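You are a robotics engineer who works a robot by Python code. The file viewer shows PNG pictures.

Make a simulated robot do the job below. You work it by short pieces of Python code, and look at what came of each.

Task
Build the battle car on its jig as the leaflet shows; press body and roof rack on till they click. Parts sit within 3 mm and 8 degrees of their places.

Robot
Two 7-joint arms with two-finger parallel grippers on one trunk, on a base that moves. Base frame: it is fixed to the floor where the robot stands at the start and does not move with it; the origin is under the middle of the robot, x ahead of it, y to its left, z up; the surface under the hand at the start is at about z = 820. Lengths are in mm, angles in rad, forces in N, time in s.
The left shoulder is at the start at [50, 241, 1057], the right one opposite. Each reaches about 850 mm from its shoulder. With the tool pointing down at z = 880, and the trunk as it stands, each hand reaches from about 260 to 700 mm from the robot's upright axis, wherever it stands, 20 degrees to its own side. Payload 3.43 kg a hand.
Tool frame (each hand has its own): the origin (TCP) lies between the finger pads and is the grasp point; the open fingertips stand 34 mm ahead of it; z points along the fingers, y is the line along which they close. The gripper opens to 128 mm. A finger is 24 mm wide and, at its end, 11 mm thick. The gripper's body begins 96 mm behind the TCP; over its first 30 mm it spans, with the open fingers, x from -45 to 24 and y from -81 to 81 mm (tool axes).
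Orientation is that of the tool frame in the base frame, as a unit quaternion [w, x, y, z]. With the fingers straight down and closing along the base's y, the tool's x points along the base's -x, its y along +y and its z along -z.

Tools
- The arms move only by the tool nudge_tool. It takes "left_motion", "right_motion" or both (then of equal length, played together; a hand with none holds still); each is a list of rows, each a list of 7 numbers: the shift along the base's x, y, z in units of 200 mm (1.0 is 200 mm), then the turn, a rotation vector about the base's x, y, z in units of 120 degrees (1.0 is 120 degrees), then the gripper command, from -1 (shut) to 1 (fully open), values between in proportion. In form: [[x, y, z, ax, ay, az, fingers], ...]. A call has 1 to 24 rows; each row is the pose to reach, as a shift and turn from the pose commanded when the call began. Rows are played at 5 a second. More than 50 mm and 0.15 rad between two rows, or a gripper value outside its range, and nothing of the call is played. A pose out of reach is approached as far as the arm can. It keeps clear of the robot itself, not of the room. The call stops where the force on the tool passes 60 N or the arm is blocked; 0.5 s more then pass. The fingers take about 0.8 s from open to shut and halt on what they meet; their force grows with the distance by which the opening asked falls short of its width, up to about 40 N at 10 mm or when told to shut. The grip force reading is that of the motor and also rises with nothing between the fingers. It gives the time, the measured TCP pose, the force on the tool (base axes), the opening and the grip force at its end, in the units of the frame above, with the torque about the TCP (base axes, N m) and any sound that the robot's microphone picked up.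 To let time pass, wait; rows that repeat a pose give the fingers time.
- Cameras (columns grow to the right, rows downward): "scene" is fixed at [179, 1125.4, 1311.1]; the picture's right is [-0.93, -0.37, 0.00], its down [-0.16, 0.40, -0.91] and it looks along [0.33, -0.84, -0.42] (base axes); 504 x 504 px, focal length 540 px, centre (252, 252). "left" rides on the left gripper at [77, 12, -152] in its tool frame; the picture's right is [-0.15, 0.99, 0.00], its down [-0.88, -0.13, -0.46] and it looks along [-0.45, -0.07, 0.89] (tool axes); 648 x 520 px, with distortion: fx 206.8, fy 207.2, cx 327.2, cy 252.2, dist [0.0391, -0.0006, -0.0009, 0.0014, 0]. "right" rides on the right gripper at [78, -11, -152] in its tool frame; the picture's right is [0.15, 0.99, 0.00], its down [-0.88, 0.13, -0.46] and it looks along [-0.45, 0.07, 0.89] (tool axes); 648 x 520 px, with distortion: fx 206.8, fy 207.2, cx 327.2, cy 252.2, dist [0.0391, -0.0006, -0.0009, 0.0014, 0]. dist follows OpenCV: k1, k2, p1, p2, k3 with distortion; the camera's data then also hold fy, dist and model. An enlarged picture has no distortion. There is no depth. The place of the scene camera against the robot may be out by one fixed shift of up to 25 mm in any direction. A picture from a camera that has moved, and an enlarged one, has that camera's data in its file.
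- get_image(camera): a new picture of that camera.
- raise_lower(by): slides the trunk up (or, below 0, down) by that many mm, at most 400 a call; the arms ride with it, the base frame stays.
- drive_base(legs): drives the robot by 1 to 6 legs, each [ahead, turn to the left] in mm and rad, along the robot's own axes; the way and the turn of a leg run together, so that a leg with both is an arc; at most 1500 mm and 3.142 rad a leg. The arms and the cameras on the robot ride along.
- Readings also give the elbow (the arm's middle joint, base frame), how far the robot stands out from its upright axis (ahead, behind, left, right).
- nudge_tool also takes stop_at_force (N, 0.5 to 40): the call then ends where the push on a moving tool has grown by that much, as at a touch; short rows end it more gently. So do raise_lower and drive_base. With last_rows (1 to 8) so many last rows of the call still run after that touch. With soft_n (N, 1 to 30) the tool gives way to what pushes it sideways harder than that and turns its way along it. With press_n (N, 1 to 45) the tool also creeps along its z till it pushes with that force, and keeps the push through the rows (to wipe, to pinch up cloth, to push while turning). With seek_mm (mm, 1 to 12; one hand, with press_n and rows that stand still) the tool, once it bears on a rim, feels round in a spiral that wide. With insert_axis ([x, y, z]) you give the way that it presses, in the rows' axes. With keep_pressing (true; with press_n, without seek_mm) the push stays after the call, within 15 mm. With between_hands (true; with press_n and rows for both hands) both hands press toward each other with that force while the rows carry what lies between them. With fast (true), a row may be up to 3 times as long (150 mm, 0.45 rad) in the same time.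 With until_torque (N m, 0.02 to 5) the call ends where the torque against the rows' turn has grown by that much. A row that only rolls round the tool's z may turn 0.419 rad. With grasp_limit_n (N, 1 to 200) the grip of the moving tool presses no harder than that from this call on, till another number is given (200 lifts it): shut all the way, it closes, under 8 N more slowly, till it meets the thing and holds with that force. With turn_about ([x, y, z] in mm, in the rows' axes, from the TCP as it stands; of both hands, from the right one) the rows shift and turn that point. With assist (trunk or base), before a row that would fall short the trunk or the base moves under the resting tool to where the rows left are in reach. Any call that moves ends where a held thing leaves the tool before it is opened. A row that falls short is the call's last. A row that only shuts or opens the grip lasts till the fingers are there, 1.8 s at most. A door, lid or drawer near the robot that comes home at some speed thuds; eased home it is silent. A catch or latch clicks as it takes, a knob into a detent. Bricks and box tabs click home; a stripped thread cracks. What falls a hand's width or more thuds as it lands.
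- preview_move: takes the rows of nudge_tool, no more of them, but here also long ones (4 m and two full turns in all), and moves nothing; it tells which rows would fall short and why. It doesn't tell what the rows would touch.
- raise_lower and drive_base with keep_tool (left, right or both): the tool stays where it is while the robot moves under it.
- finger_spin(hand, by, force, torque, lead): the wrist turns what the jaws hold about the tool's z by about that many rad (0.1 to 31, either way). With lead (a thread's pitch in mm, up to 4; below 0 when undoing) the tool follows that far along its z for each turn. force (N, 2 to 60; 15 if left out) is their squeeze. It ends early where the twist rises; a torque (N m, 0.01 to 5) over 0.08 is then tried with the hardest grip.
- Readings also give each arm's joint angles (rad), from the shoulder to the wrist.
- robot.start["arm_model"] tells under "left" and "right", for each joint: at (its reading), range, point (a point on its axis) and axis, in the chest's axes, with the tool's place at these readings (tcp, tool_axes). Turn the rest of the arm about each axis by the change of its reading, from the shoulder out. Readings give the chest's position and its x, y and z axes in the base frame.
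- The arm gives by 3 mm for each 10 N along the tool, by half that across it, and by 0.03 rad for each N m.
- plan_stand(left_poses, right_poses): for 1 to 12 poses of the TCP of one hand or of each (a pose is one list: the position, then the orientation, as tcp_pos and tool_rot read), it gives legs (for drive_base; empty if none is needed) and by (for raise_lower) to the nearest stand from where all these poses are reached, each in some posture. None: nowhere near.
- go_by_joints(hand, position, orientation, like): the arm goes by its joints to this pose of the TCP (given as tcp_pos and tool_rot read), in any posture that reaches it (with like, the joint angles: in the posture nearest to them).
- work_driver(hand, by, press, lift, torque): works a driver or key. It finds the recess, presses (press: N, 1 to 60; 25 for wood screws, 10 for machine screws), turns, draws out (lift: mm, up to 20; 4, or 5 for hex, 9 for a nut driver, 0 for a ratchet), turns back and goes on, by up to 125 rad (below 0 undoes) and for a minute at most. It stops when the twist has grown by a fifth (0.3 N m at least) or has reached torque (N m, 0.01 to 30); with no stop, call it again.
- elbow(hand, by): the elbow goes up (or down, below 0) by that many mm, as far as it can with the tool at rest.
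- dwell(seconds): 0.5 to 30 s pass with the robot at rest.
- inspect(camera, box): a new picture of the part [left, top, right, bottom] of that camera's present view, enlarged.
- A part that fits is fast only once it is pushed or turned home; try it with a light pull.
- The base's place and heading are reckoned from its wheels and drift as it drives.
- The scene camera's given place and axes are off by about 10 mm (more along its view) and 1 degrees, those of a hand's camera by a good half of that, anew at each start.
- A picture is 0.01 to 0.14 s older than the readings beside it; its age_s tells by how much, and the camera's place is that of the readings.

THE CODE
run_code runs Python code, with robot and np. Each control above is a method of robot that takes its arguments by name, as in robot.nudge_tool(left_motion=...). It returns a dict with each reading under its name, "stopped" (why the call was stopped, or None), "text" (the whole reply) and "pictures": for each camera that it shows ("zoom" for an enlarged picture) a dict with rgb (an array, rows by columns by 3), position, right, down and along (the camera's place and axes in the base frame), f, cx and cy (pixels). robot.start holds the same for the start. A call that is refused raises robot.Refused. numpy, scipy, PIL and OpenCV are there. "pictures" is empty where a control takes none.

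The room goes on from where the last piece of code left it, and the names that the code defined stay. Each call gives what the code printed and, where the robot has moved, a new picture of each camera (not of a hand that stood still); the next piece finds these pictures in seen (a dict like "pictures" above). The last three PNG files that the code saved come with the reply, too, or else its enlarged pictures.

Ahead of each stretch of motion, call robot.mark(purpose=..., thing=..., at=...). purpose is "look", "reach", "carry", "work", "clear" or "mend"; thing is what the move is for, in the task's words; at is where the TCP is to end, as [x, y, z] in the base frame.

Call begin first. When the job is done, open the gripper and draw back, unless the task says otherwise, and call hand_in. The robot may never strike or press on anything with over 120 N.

Request:
begin()

```text
The code runs in /workdir/runs/start0.
clock: 0.0
left_tcp_pos: [361.6, 249.8, 1166.4]
left_tool_rot: [0.001, 0.0, 1.0, 0.0]
left_ft_force: [0.1, -1.1, 0.3]
left_ft_torque: [0.03, -0.02, 0.02]
left_gripper_width: 128.2
left_gripper_force: 0.0
left_joint angles: [-0.234, 2.531, 0.794, 1.538, 2.527, -1.836, 0.625]
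left_elbow: [123.8, 406.2, 1307.9]
right_tcp_pos: [348.5, -133.3, 1076.0]
right_tool_rot: [0.0, -0.001, 1.0, 0.001]
right_ft_force: [-0.5, -0.1, 0.4]
right_ft_torque: [-0.02, -0.04, 0.0]
right_gripper_width: 127.7
right_gripper_force: 0.1
right_joint angles: [1.997, 0.579, -1.218, 1.817, -1.033, 2.011, -1.716]
right_elbow: [291.7, -398.2, 1176.4]
trunk travel left (down, up): [-228.0, 173.0]
robot x, y, heading: [-4.0, 2.2, -0.001]
stands out: [410.0, 280.0, 482.0, 462.0]
chest position: [-0.5, 0.4, 1057.5]
chest axes: [[1.0, 0.0, 0.0], [0.0, 1.0, 0.0], [0.0, 0.0, 1.0]]
at 0 s; pictures: scene, right, left
```

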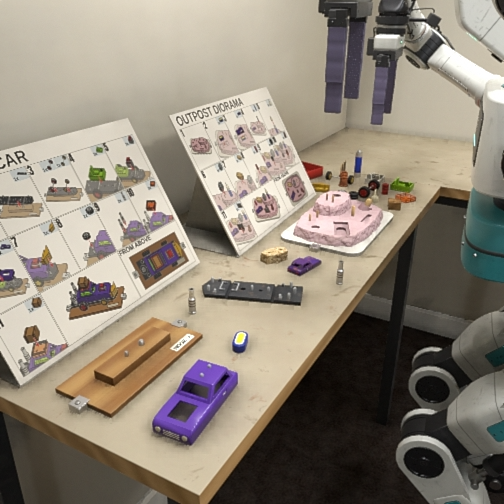

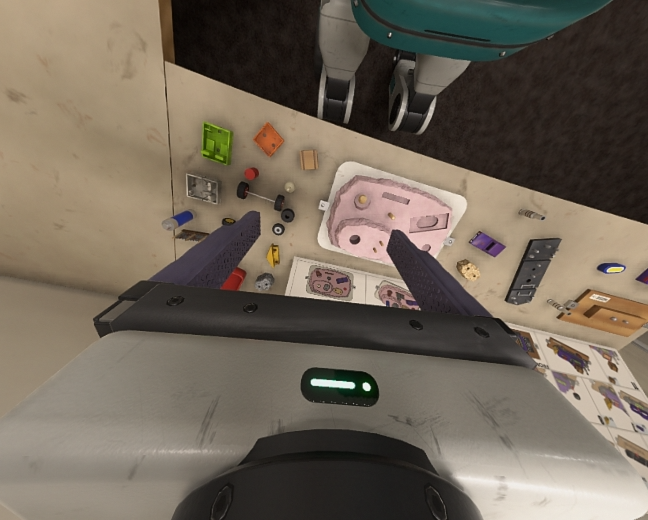

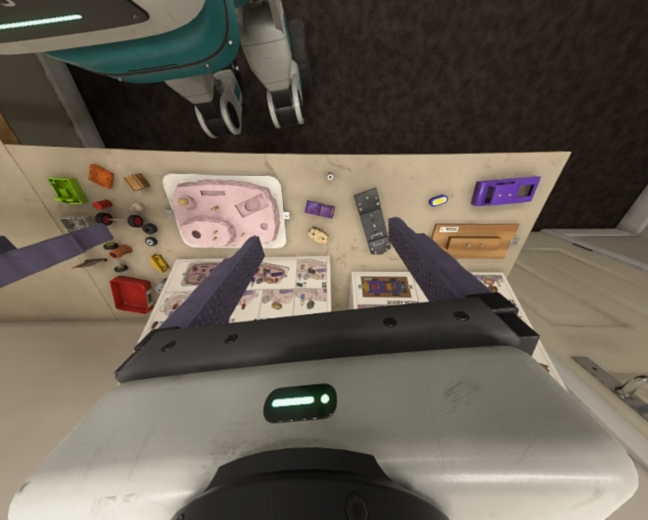

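```python
from PIL import Image
import cv2
print(robot.start.keys())
for k,v in robot.start['pictures'].items():
    print(k,{a:(b if a!='rgb' else b.shape) for a,b in v.items()})
print(robot.start['arm_model'])
r=robot.inspect(camera='scene',box=[0,110,210,390])
print(r['text'])
z=r['pictures']['zoom']; print({a:(b if a!='rgb' else b.shape) for a,b in z.items()})
```

```text
dict_keys(['stopped', 'text', 'clock', 'left_tcp_pos', 'left_tool_rot', 'left_ft_force', 'left_ft_torque', 'left_gripper_width', 'left_gripper_force', 'left_joint angles', 'left_elbow', 'right_tcp_pos', 'right_tool_rot', 'right_ft_force', 'right_ft_torque', 'right_gripper_width', 'right_gripper_force', 'right_joint angles', 'right_elbow', 'trunk travel left (down, up)', 'robot x, y, heading', 'stands out', 'chest position', 'chest axes', 'pictures', 'arm_model'])
scene {'position': array([ 179. , 1125.4, 1311.1]), 'right': array([-0.9309, -0.3653,  0.    ]), 'down': array([-0.1553,  0.3956, -0.9052]), 'along': array([ 0.3307, -0.8426, -0.425 ]), 'f': 540.5, 'cx': 252.0, 'cy': 252.0, 'age_s': 0.078, 'rgb': (504, 504, 3)}
right {'position': array([ 270.7, -145.4, 1227.5]), 'right': array([-0.1454,  0.9894,  0.0025]), 'down': array([0.8806, 0.1282, 0.4562]), 'along': array([ 0.451 ,  0.0685, -0.8898]), 'f': 206.8, 'cx': 327.2, 'cy': 252.2, 'fy': 207.2, 'dist': array([ 0.0391, -0.0006, -0.0009,  0.0014,  0.    ]), 'model': 'radial', 'age_s': 0.071, 'rgb': (520, 648, 3)}
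left {'position': array([ 282.8,  262.1, 1319.6]), 'right': array([1.484e-01, 9.889e-01, 9.000e-04]), 'down': array([ 0.8798, -0.1324,  0.4563]), 'along': array([ 0.4514, -0.067 , -0.8898]), 'f': 206.8, 'cx': 327.2, 'cy': 252.2, 'fy': 207.2, 'dist': array([ 0.0391, -0.0006, -0.0009,  0.0014,  0.    ]), 'model': 'radial', 'age_s': 0.101, 'rgb': (520, 648, 3)}
{'left': {'at': [-0.23335, 2.53038, 0.79412, 1.53711, 2.52654, -1.83591, 0.62483], 'range': [[-1.15192, 2.96706], [-0.40143, 2.56563], [-2.56563, 2.56563], [0.03491, 2.51327], [-2.86234, 2.86234], [-2.00713, 2.00713], [-3.00197, 3.00197]], 'point': [[50.0, 176.8, 0.0], [50.0, 241.2, 0.0], [67.6, 294.5, 74.1], [124.2, 407.4, 251.7], [202.6, 365.1, 292.7], [362.2, 249.9, 346.4], [362.3, 249.9, 291.4]], 'axis': [[0.0, -1.0, 0.0], [0.9729, 0.0, -0.2312], [-0.1894, -0.5739, -0.7967], [0.601, 0.5739, -0.5563], [-0.7825, 0.5644, -0.263], [-0.5849, -0.8111, -0.0005], [-0.0011, 0.0002, 1.0]], 'slides': [False, False, False, False, False, False, False], 'tcp': [362.5, 249.9, 110.4], 'tool_axes': [[-1.0, -0.0001, -0.0011], [-0.0001, 1.0, -0.0002], [0.0011, -0.0002, -1.0]]}, 'right': {'at': [1.99718, 0.57962, -1.21859, 1.81654, -1.03254, 2.00992, -1.71566], 'range': [[-1.15192, 2.96706], [-0.40143, 2.56563], [-2.56563, 2.56563], [0.03491, 2.51327], [-2.86234, 2.86234], [-2.00713, 2.00713], [-3.00197, 3.00197]], 'point': [[50.0, -176.7, 0.0], [50.0, -241.1, 0.0], [120.8, -292.1, 32.2], [292.7, -395.2, 117.8], [321.5, -316.1, 168.0], [348.1, -133.5, 255.1], [348.1, -133.5, 200.1]], 'axis': [[0.0, -1.0, 0.0], [0.4136, 0.0, -0.9105], [0.7618, -0.5477, 0.346], [-0.5602, -0.2886, 0.7764], [0.1303, 0.895, 0.4267], [-0.9896, 0.1441, -0.0001], [0.0004, 0.0016, -1.0]], 'slides': [False, False, False, False, False, False, False], 'tcp': [348.2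, -133.2, 19.1], 'tool_axes': [[-1.0, -0.0003, -0.0004], [-0.0003, 1.0, 0.0016], [0.0004, 0.0016, -1.0]]}}
1.80 times; it has an f, cx and cy of its own
{'position': array([ 179. , 1125.4, 1311.1]), 'right': array([-0.9309, -0.3653,  0.    ]), 'down': array([-0.1553,  0.3956, -0.9052]), 'along': array([ 0.3307, -0.8426, -0.425 ]), 'f': 972.9, 'cx': 453.6, 'cy': 255.6, 'age_s': 0.078, 'rgb': (504, 504, 3)}
at 0 s; pictures: 002_zoom.png
```

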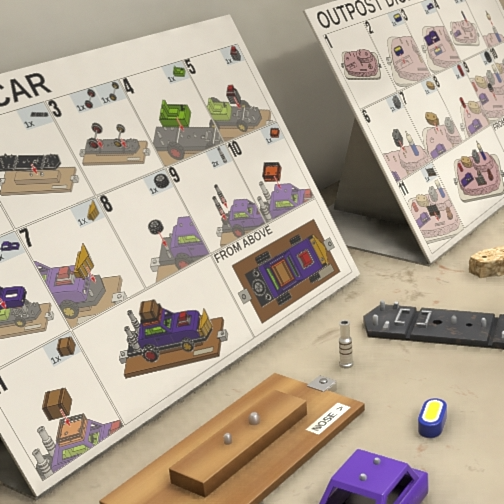

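```python
def zoom(cam,box,name=None,up=2):
    r=robot.inspect(camera=cam,box=box)
    z=r['pictures']['zoom']
    if name:
        im=Image.fromarray(z['rgb'])
        if up!=1: im=im.resize((int(im.width*up),int(im.height*up)),Image.LANCZOS)
        im.save(name)
    return z
z1=zoom('scene',[0,150,84,234],'a.png')
z2=zoom('scene',[70,125,154,209],'b.png')
z3=zoom('scene',[0,220,84,304],'c.png')
```

```text
at 0 s; pictures: a.png, b.png, c.png
```

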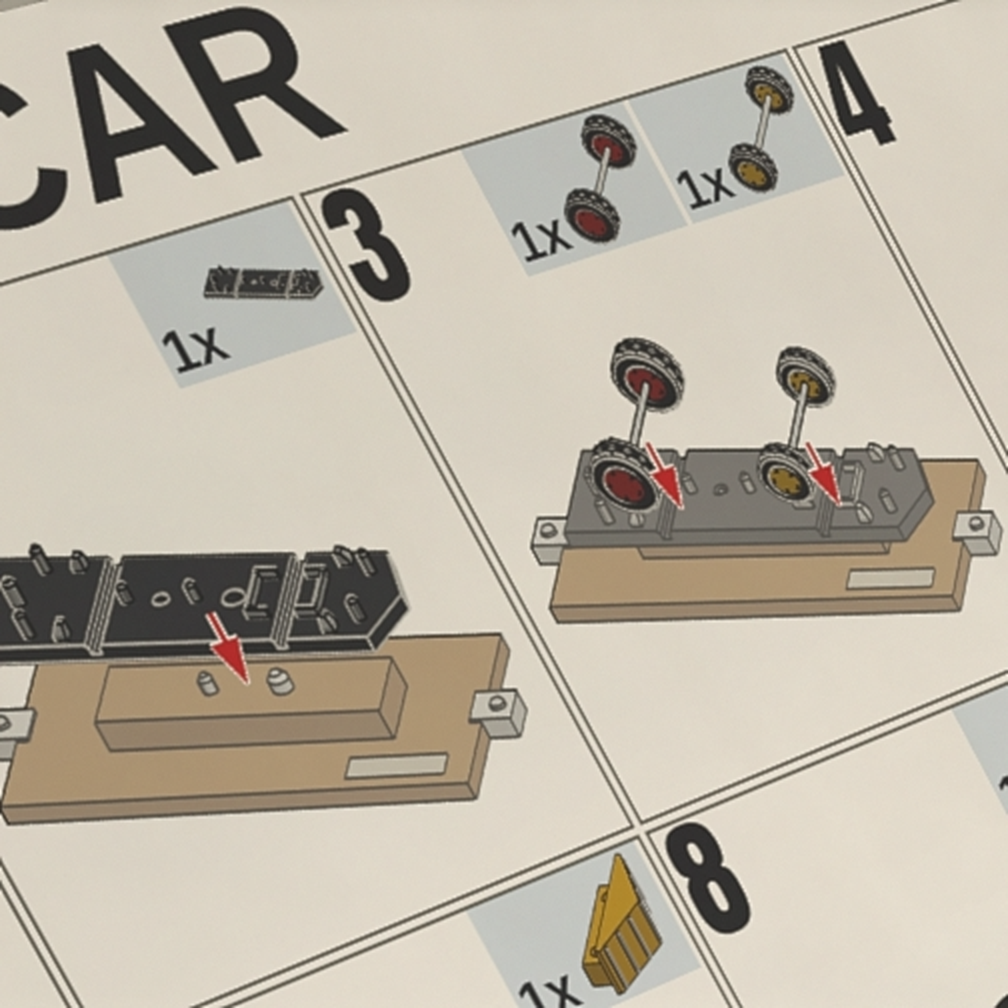

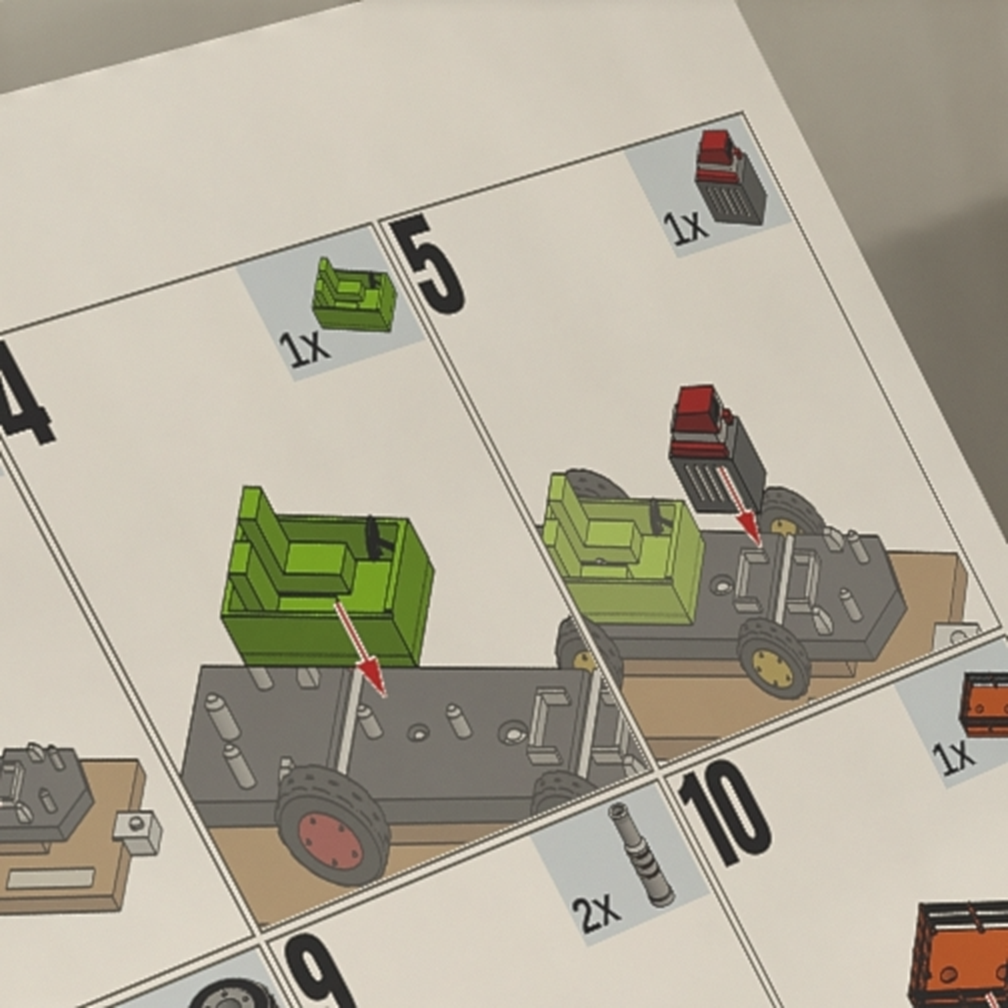

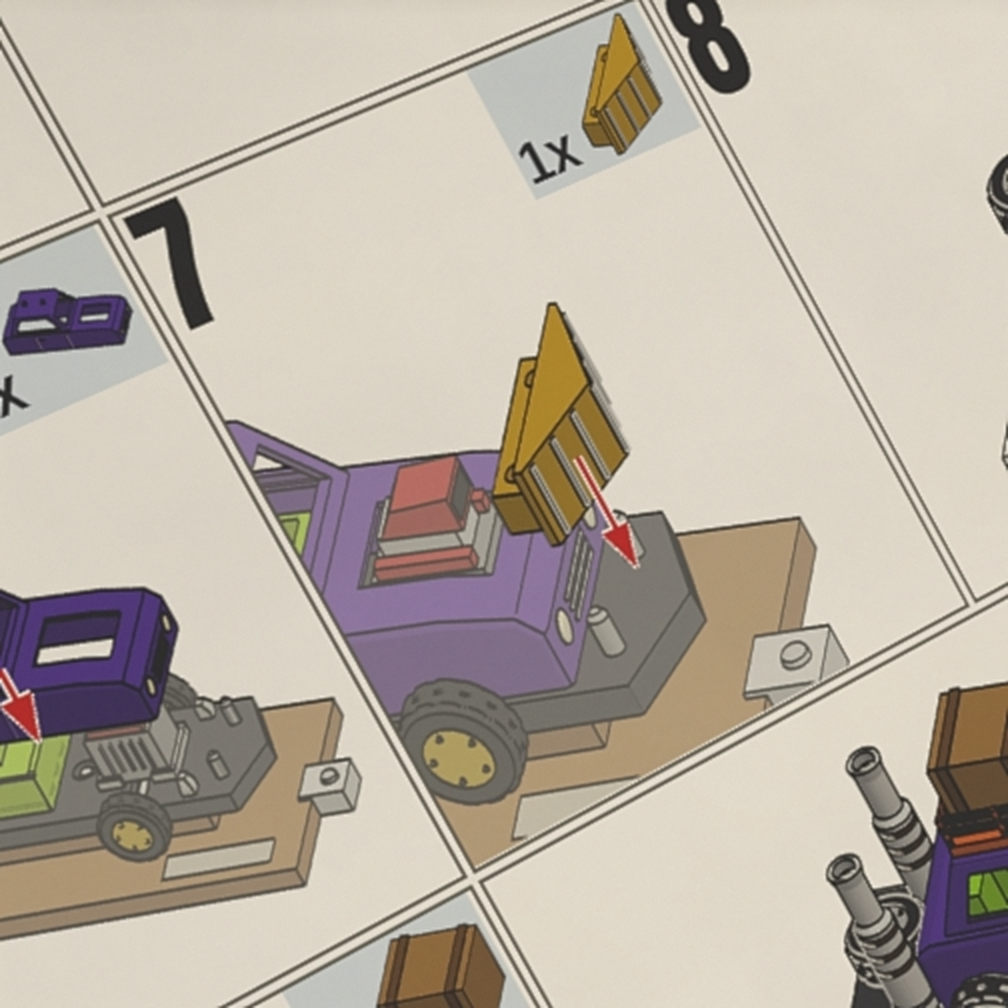

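```python
z4=zoom('scene',[70,185,174,269],'a.png')
z5=zoom('scene',[115,220,199,304],'b.png')
z6=zoom('scene',[55,255,139,339],'c.png')
```

```text
at 0 s; pictures: a.png, b.png, c.png
```

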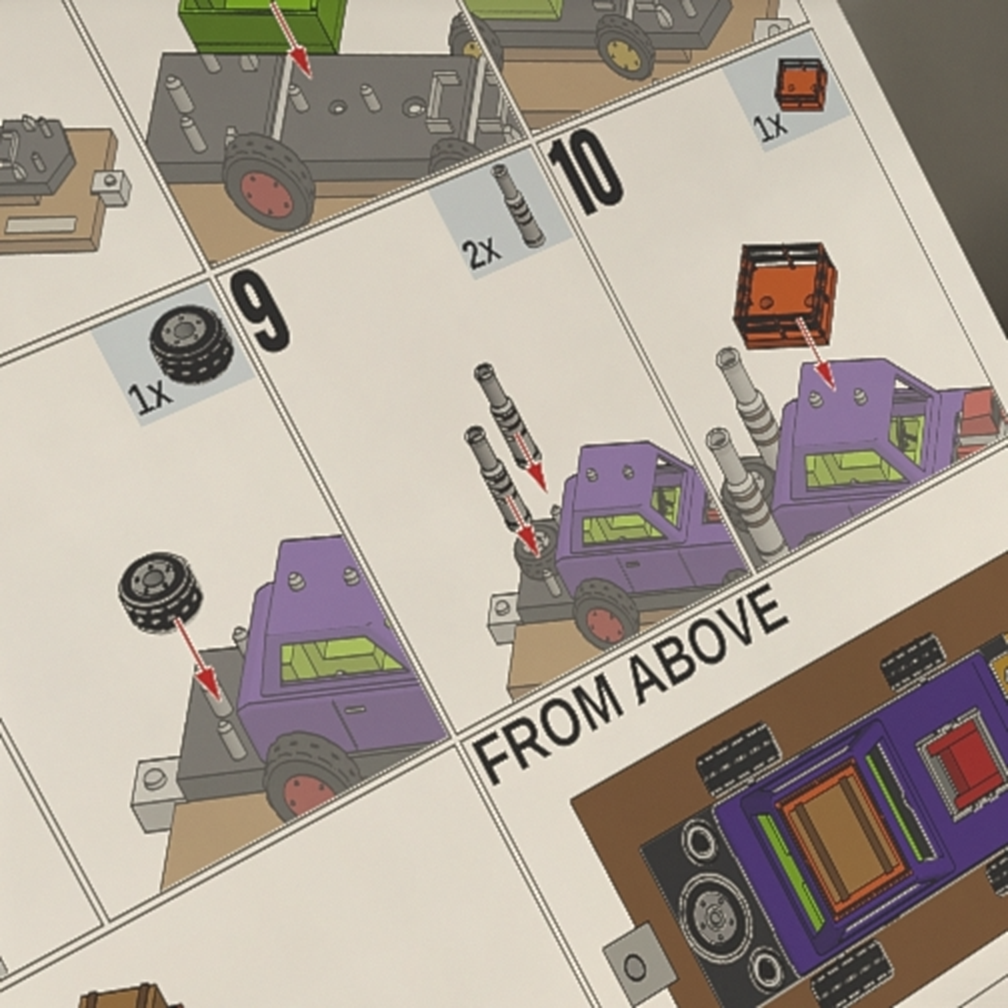

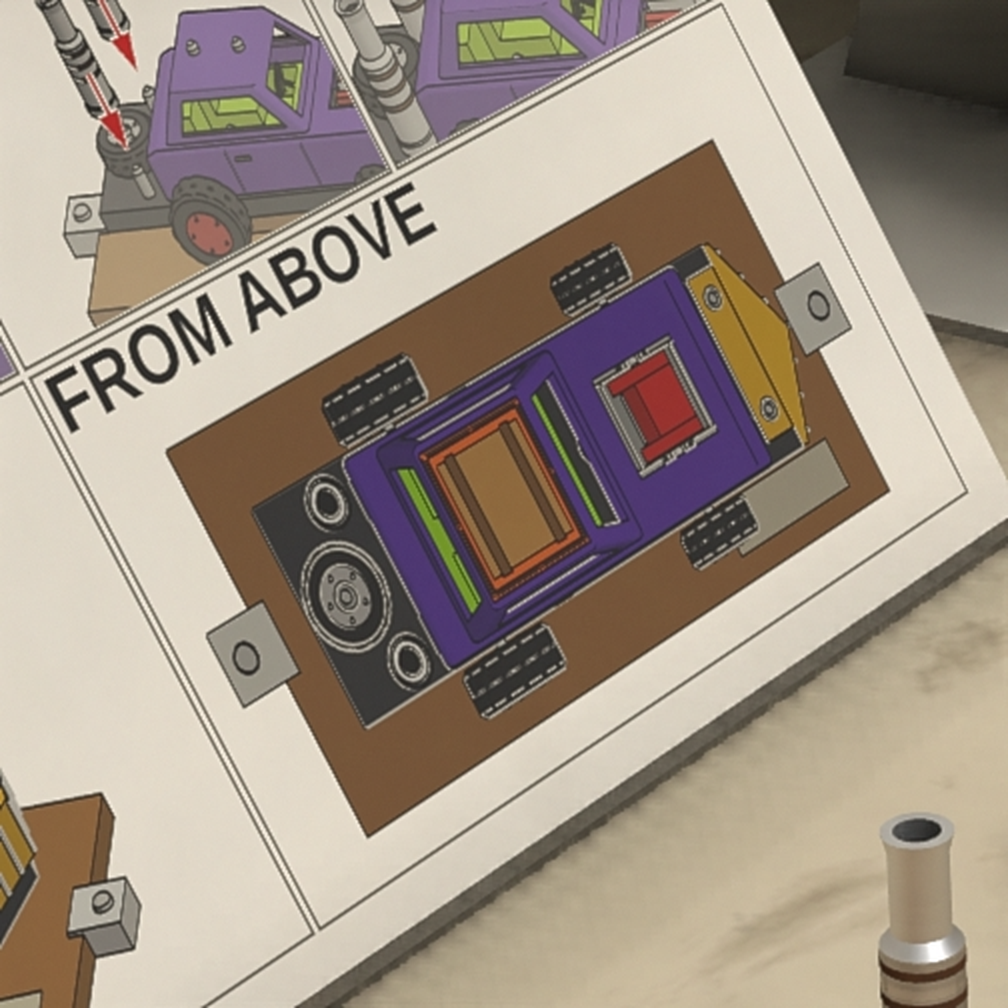

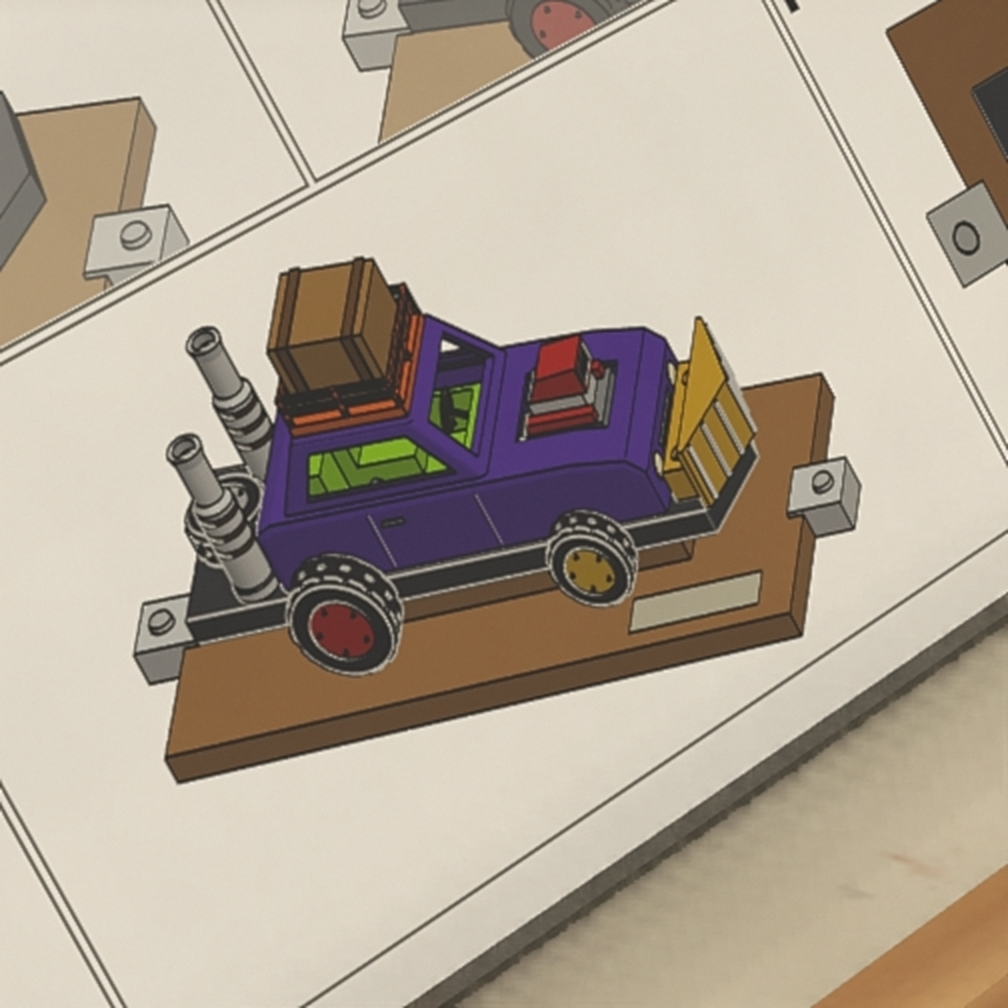

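```python
z7=zoom('scene',[0,295,84,379],'a.png')
z8=zoom('scene',[45,295,245,455],'b.png')
z9=zoom('scene',[175,235,355,375],'c.png')
```

```text
at 0 s; pictures: a.png, b.png, c.png
```

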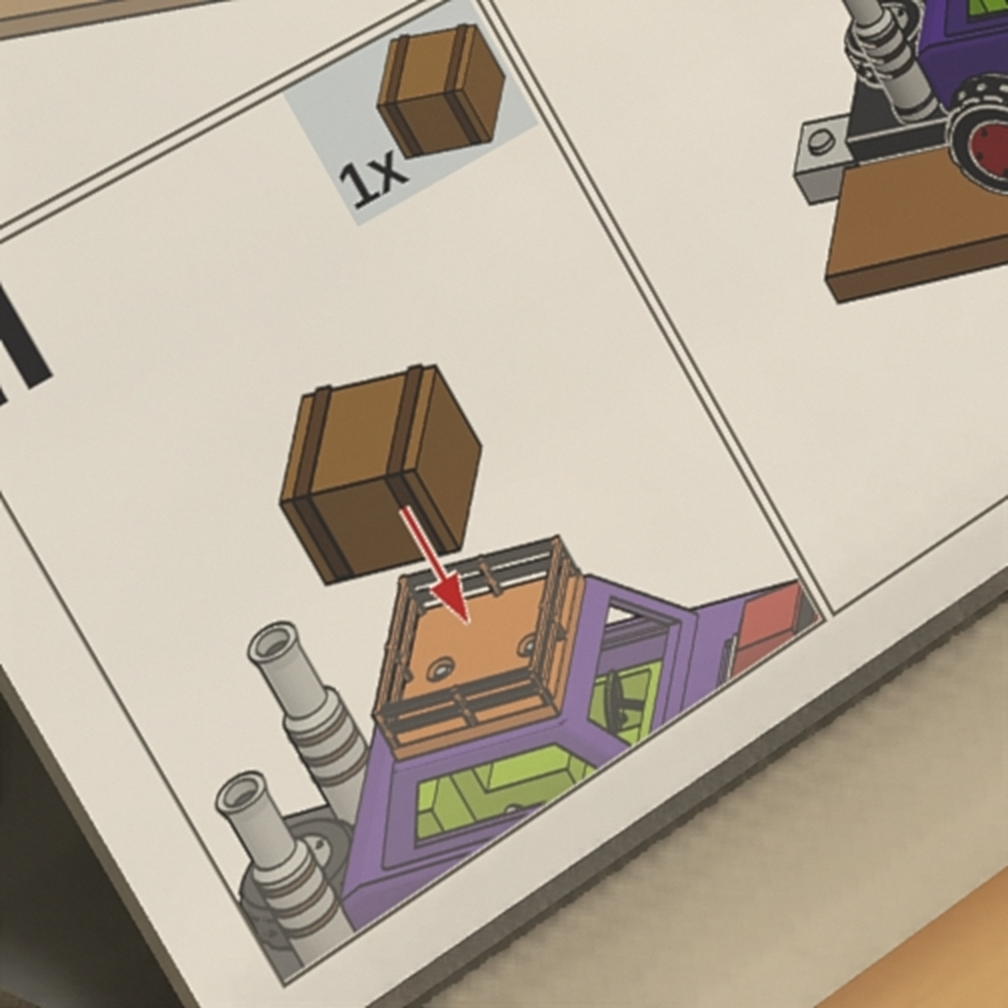

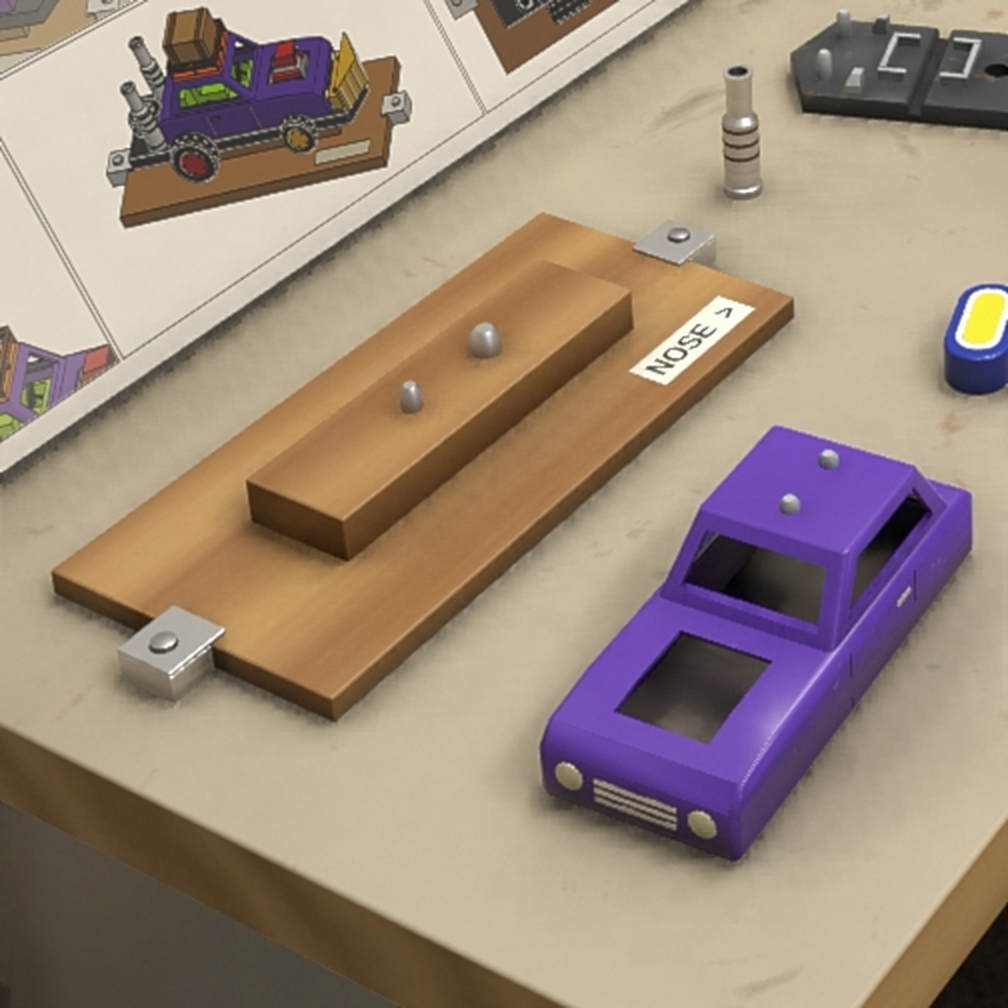

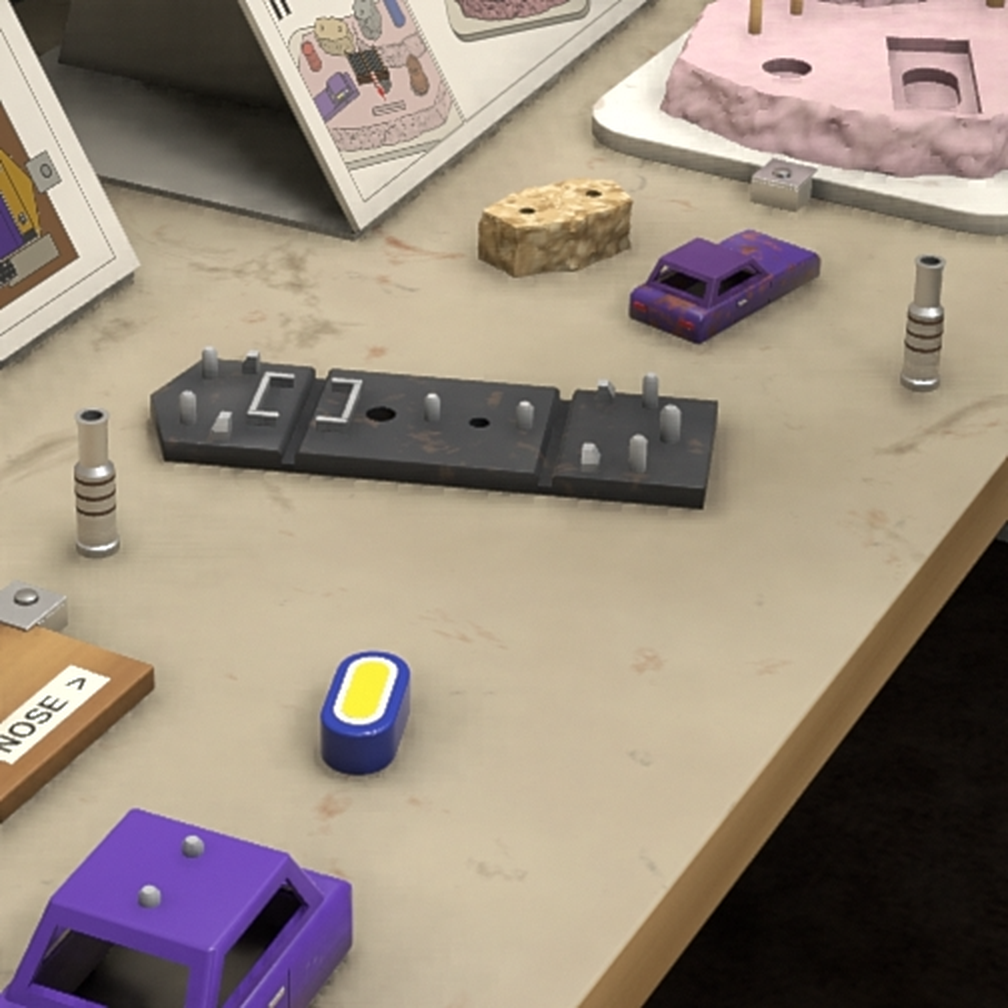

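```python
z10=zoom('scene',[300,130,425,225],'a.png')
z11=zoom('right',[155,110,335,300],'b.png')
z12=zoom('left',[35,150,185,320],'c.png')
```

```text
at 0 s; pictures: a.png, b.png, c.png
```

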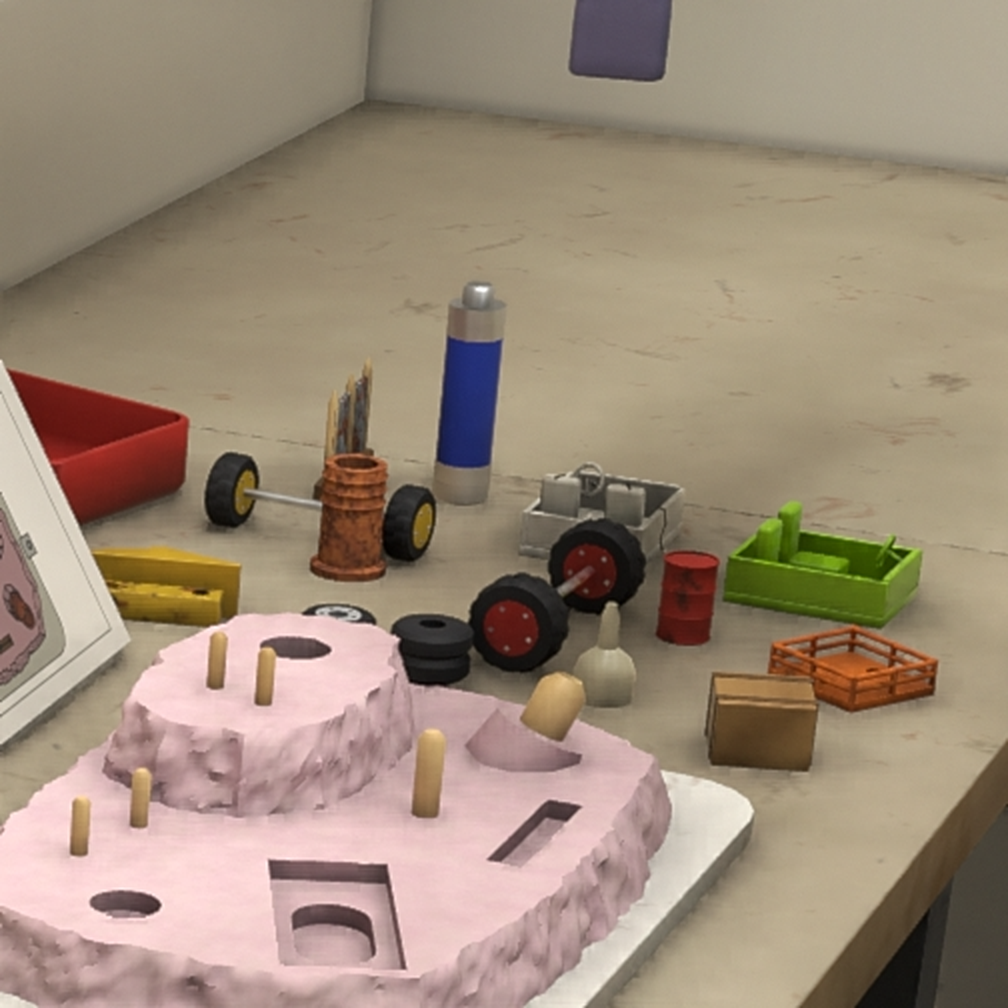

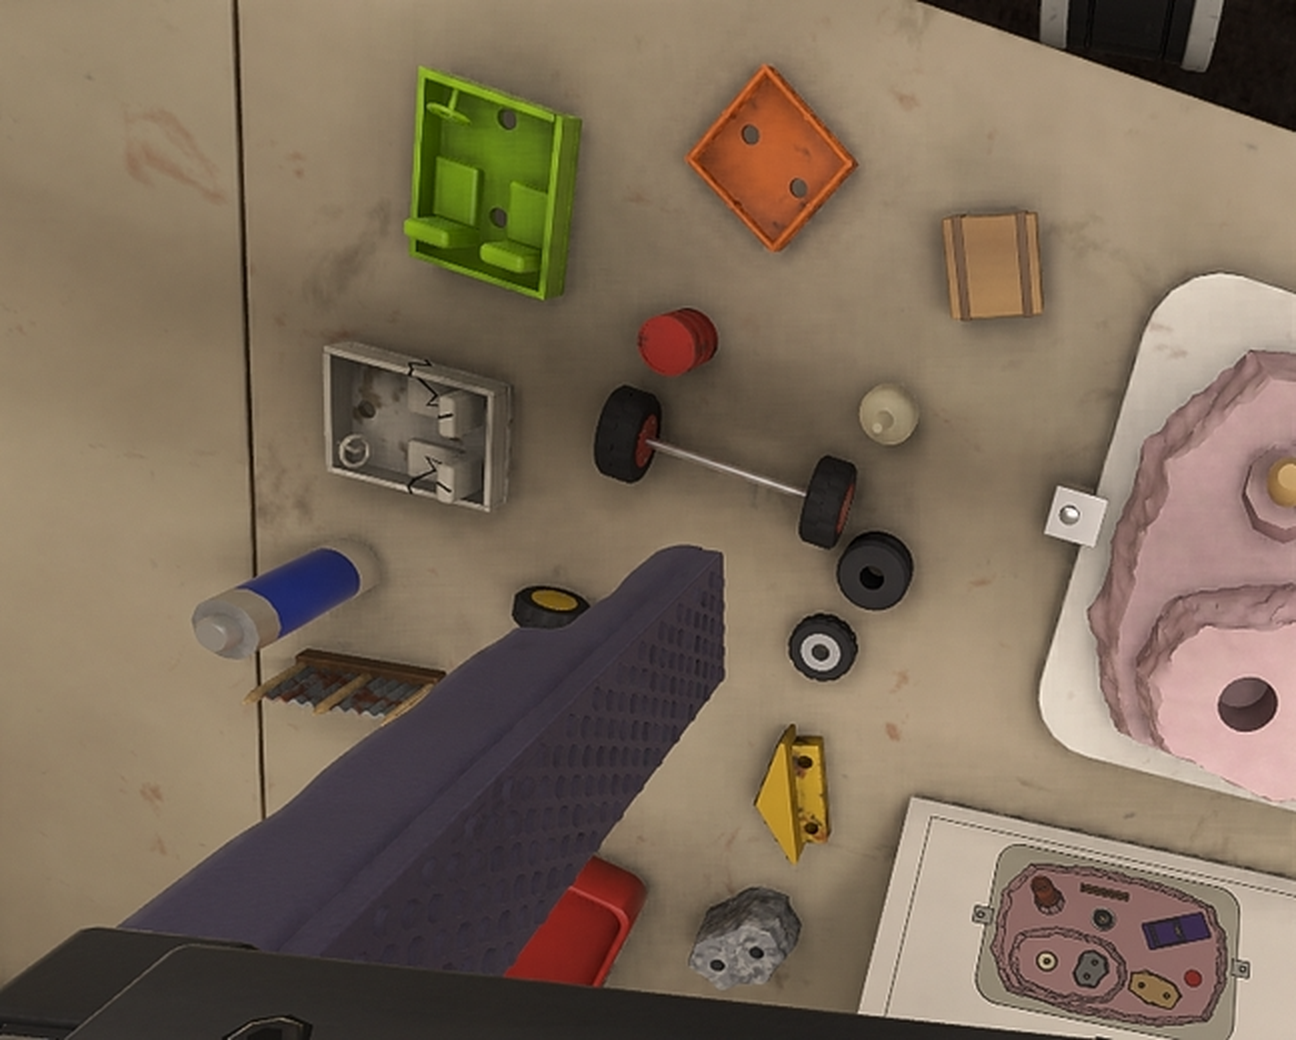

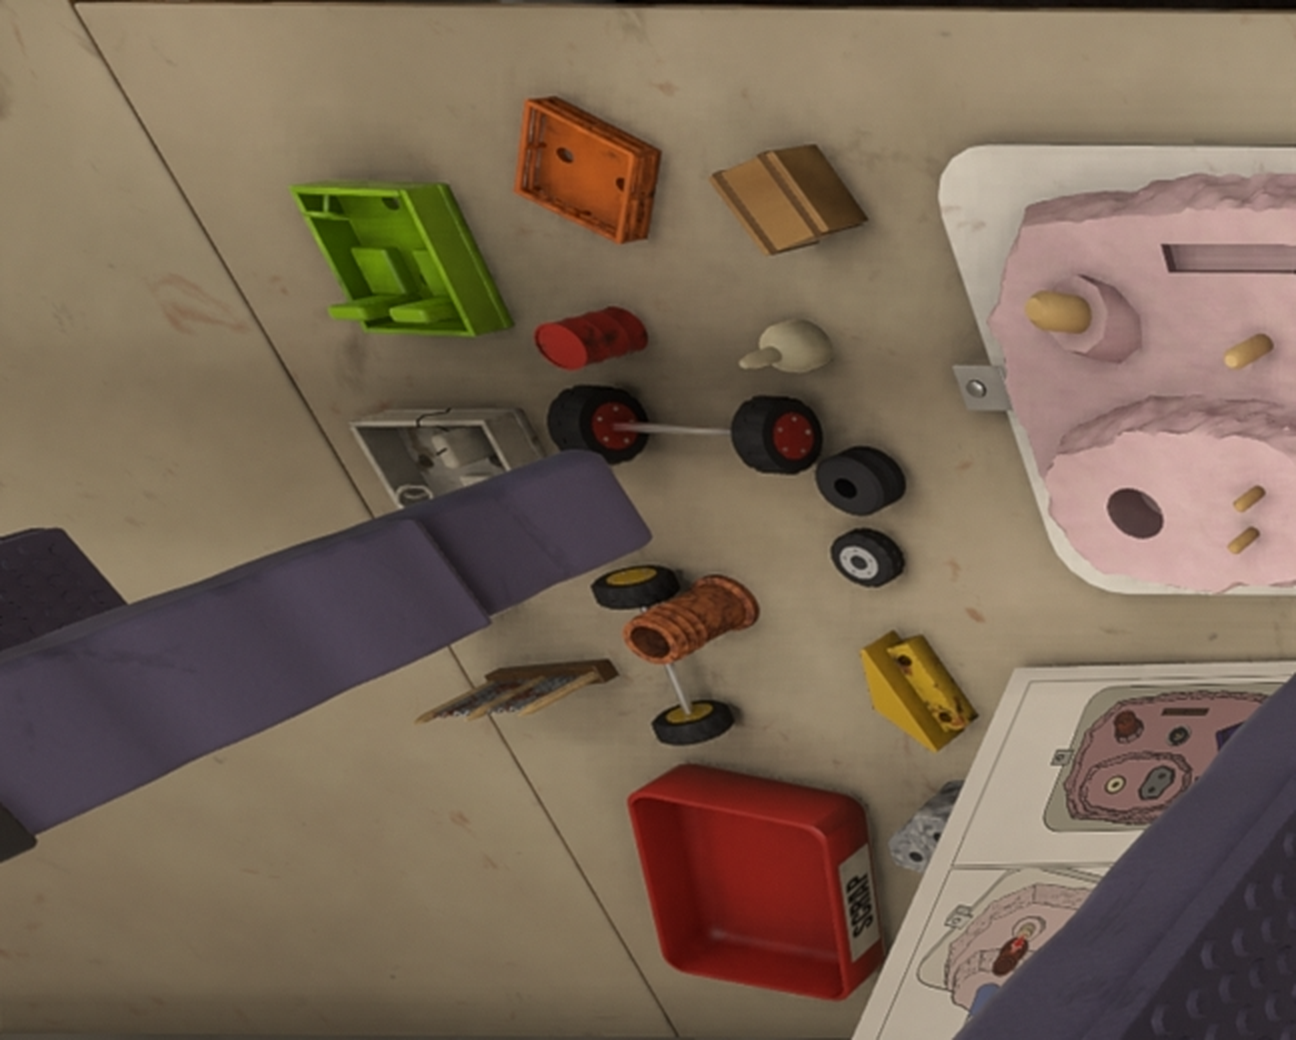

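```python
z13=zoom('left',[280,150,460,300],'a.png')
z14=zoom('left',[410,150,590,300],'b.png')
z15=zoom('right',[470,190,648,400],'c.png')
```

```text
at 0 s; pictures: a.png, b.png, c.png
```

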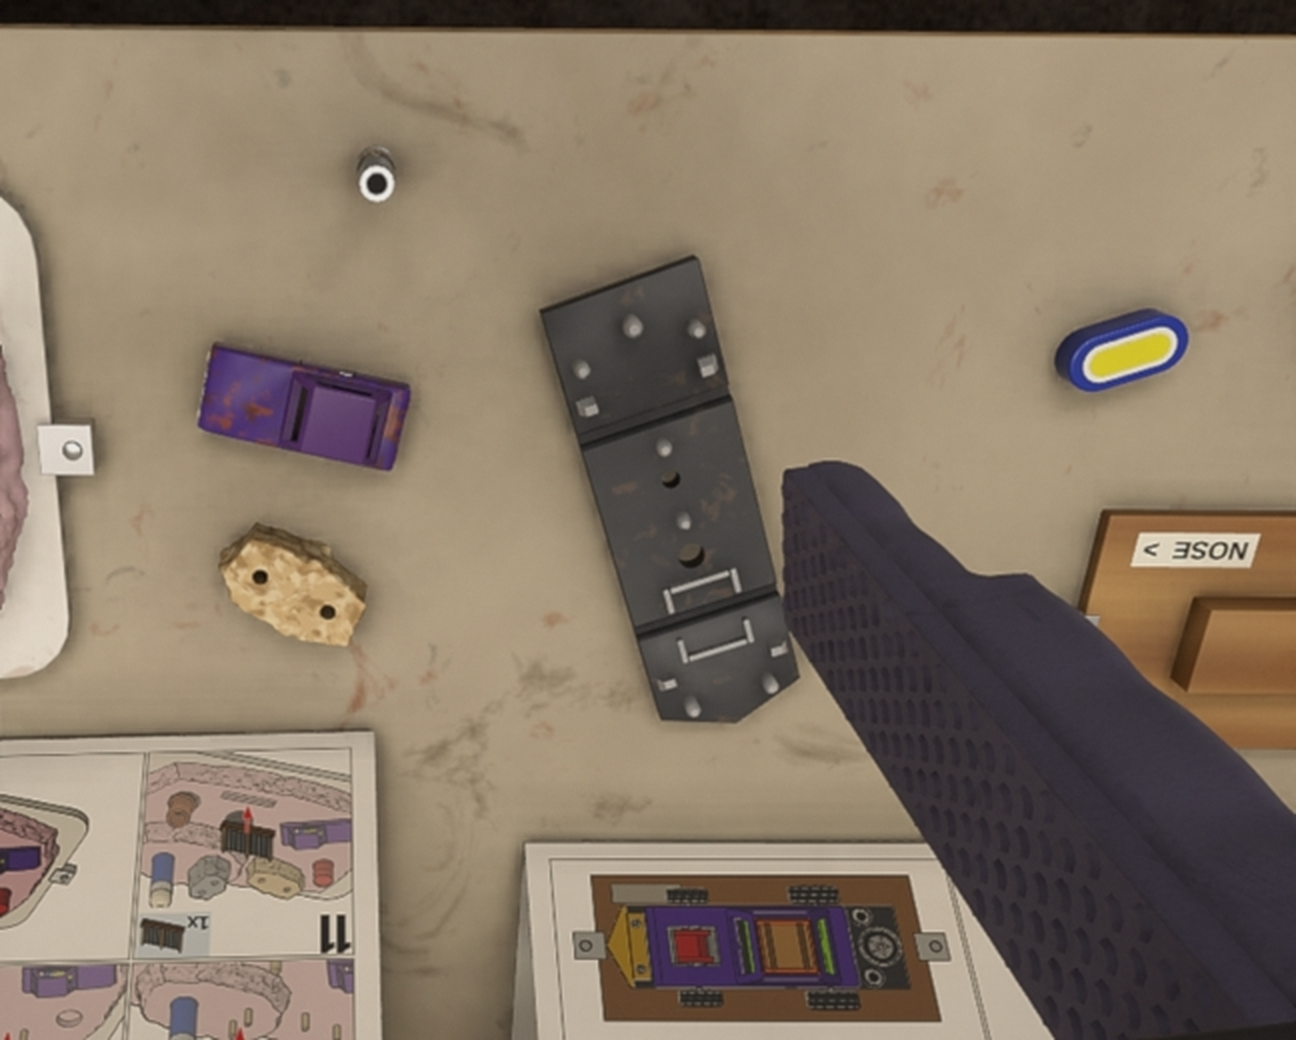

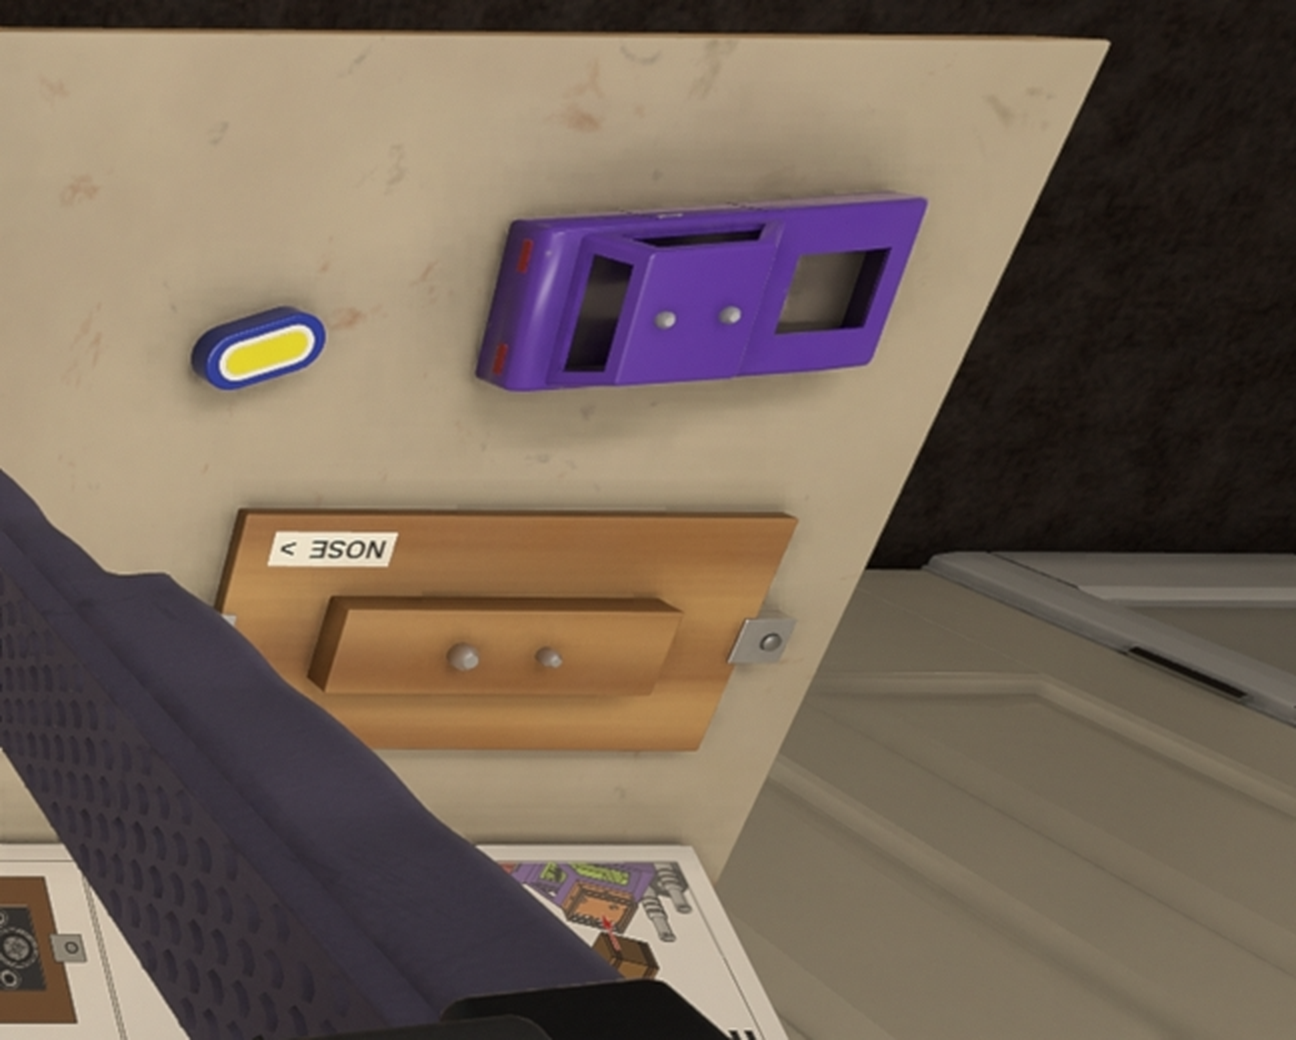

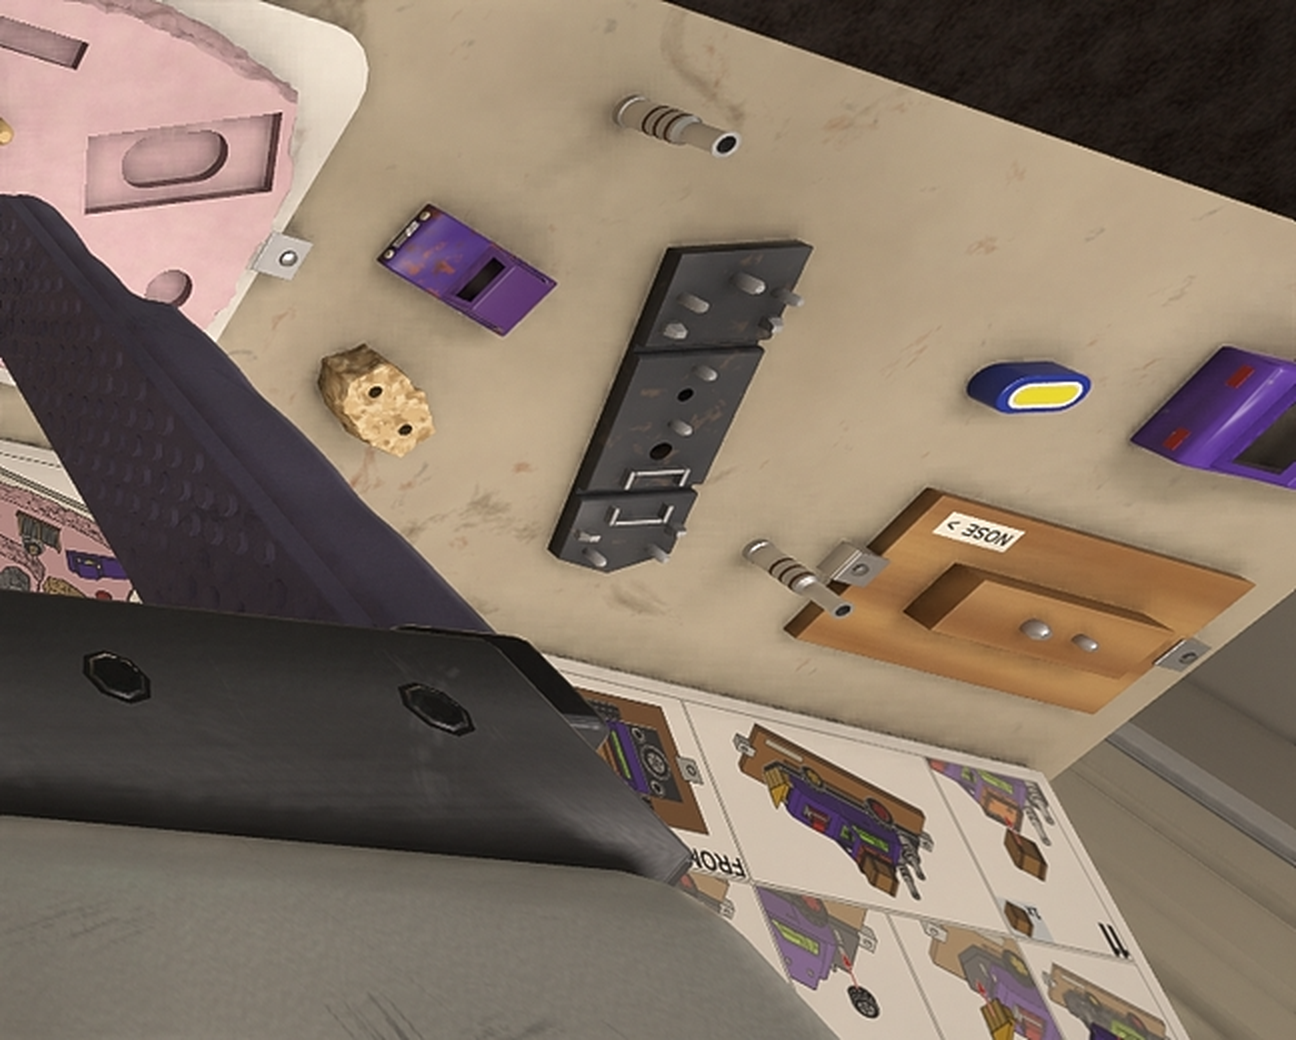

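```python
z16=zoom('right',[520,320,648,500],'a.png')
z17=zoom('scene',[160,80,330,260],'b.png')
z18=zoom('scene',[270,150,400,280],'c.png')
```

```text
at 0 s; pictures: a.png, b.png, c.png
```

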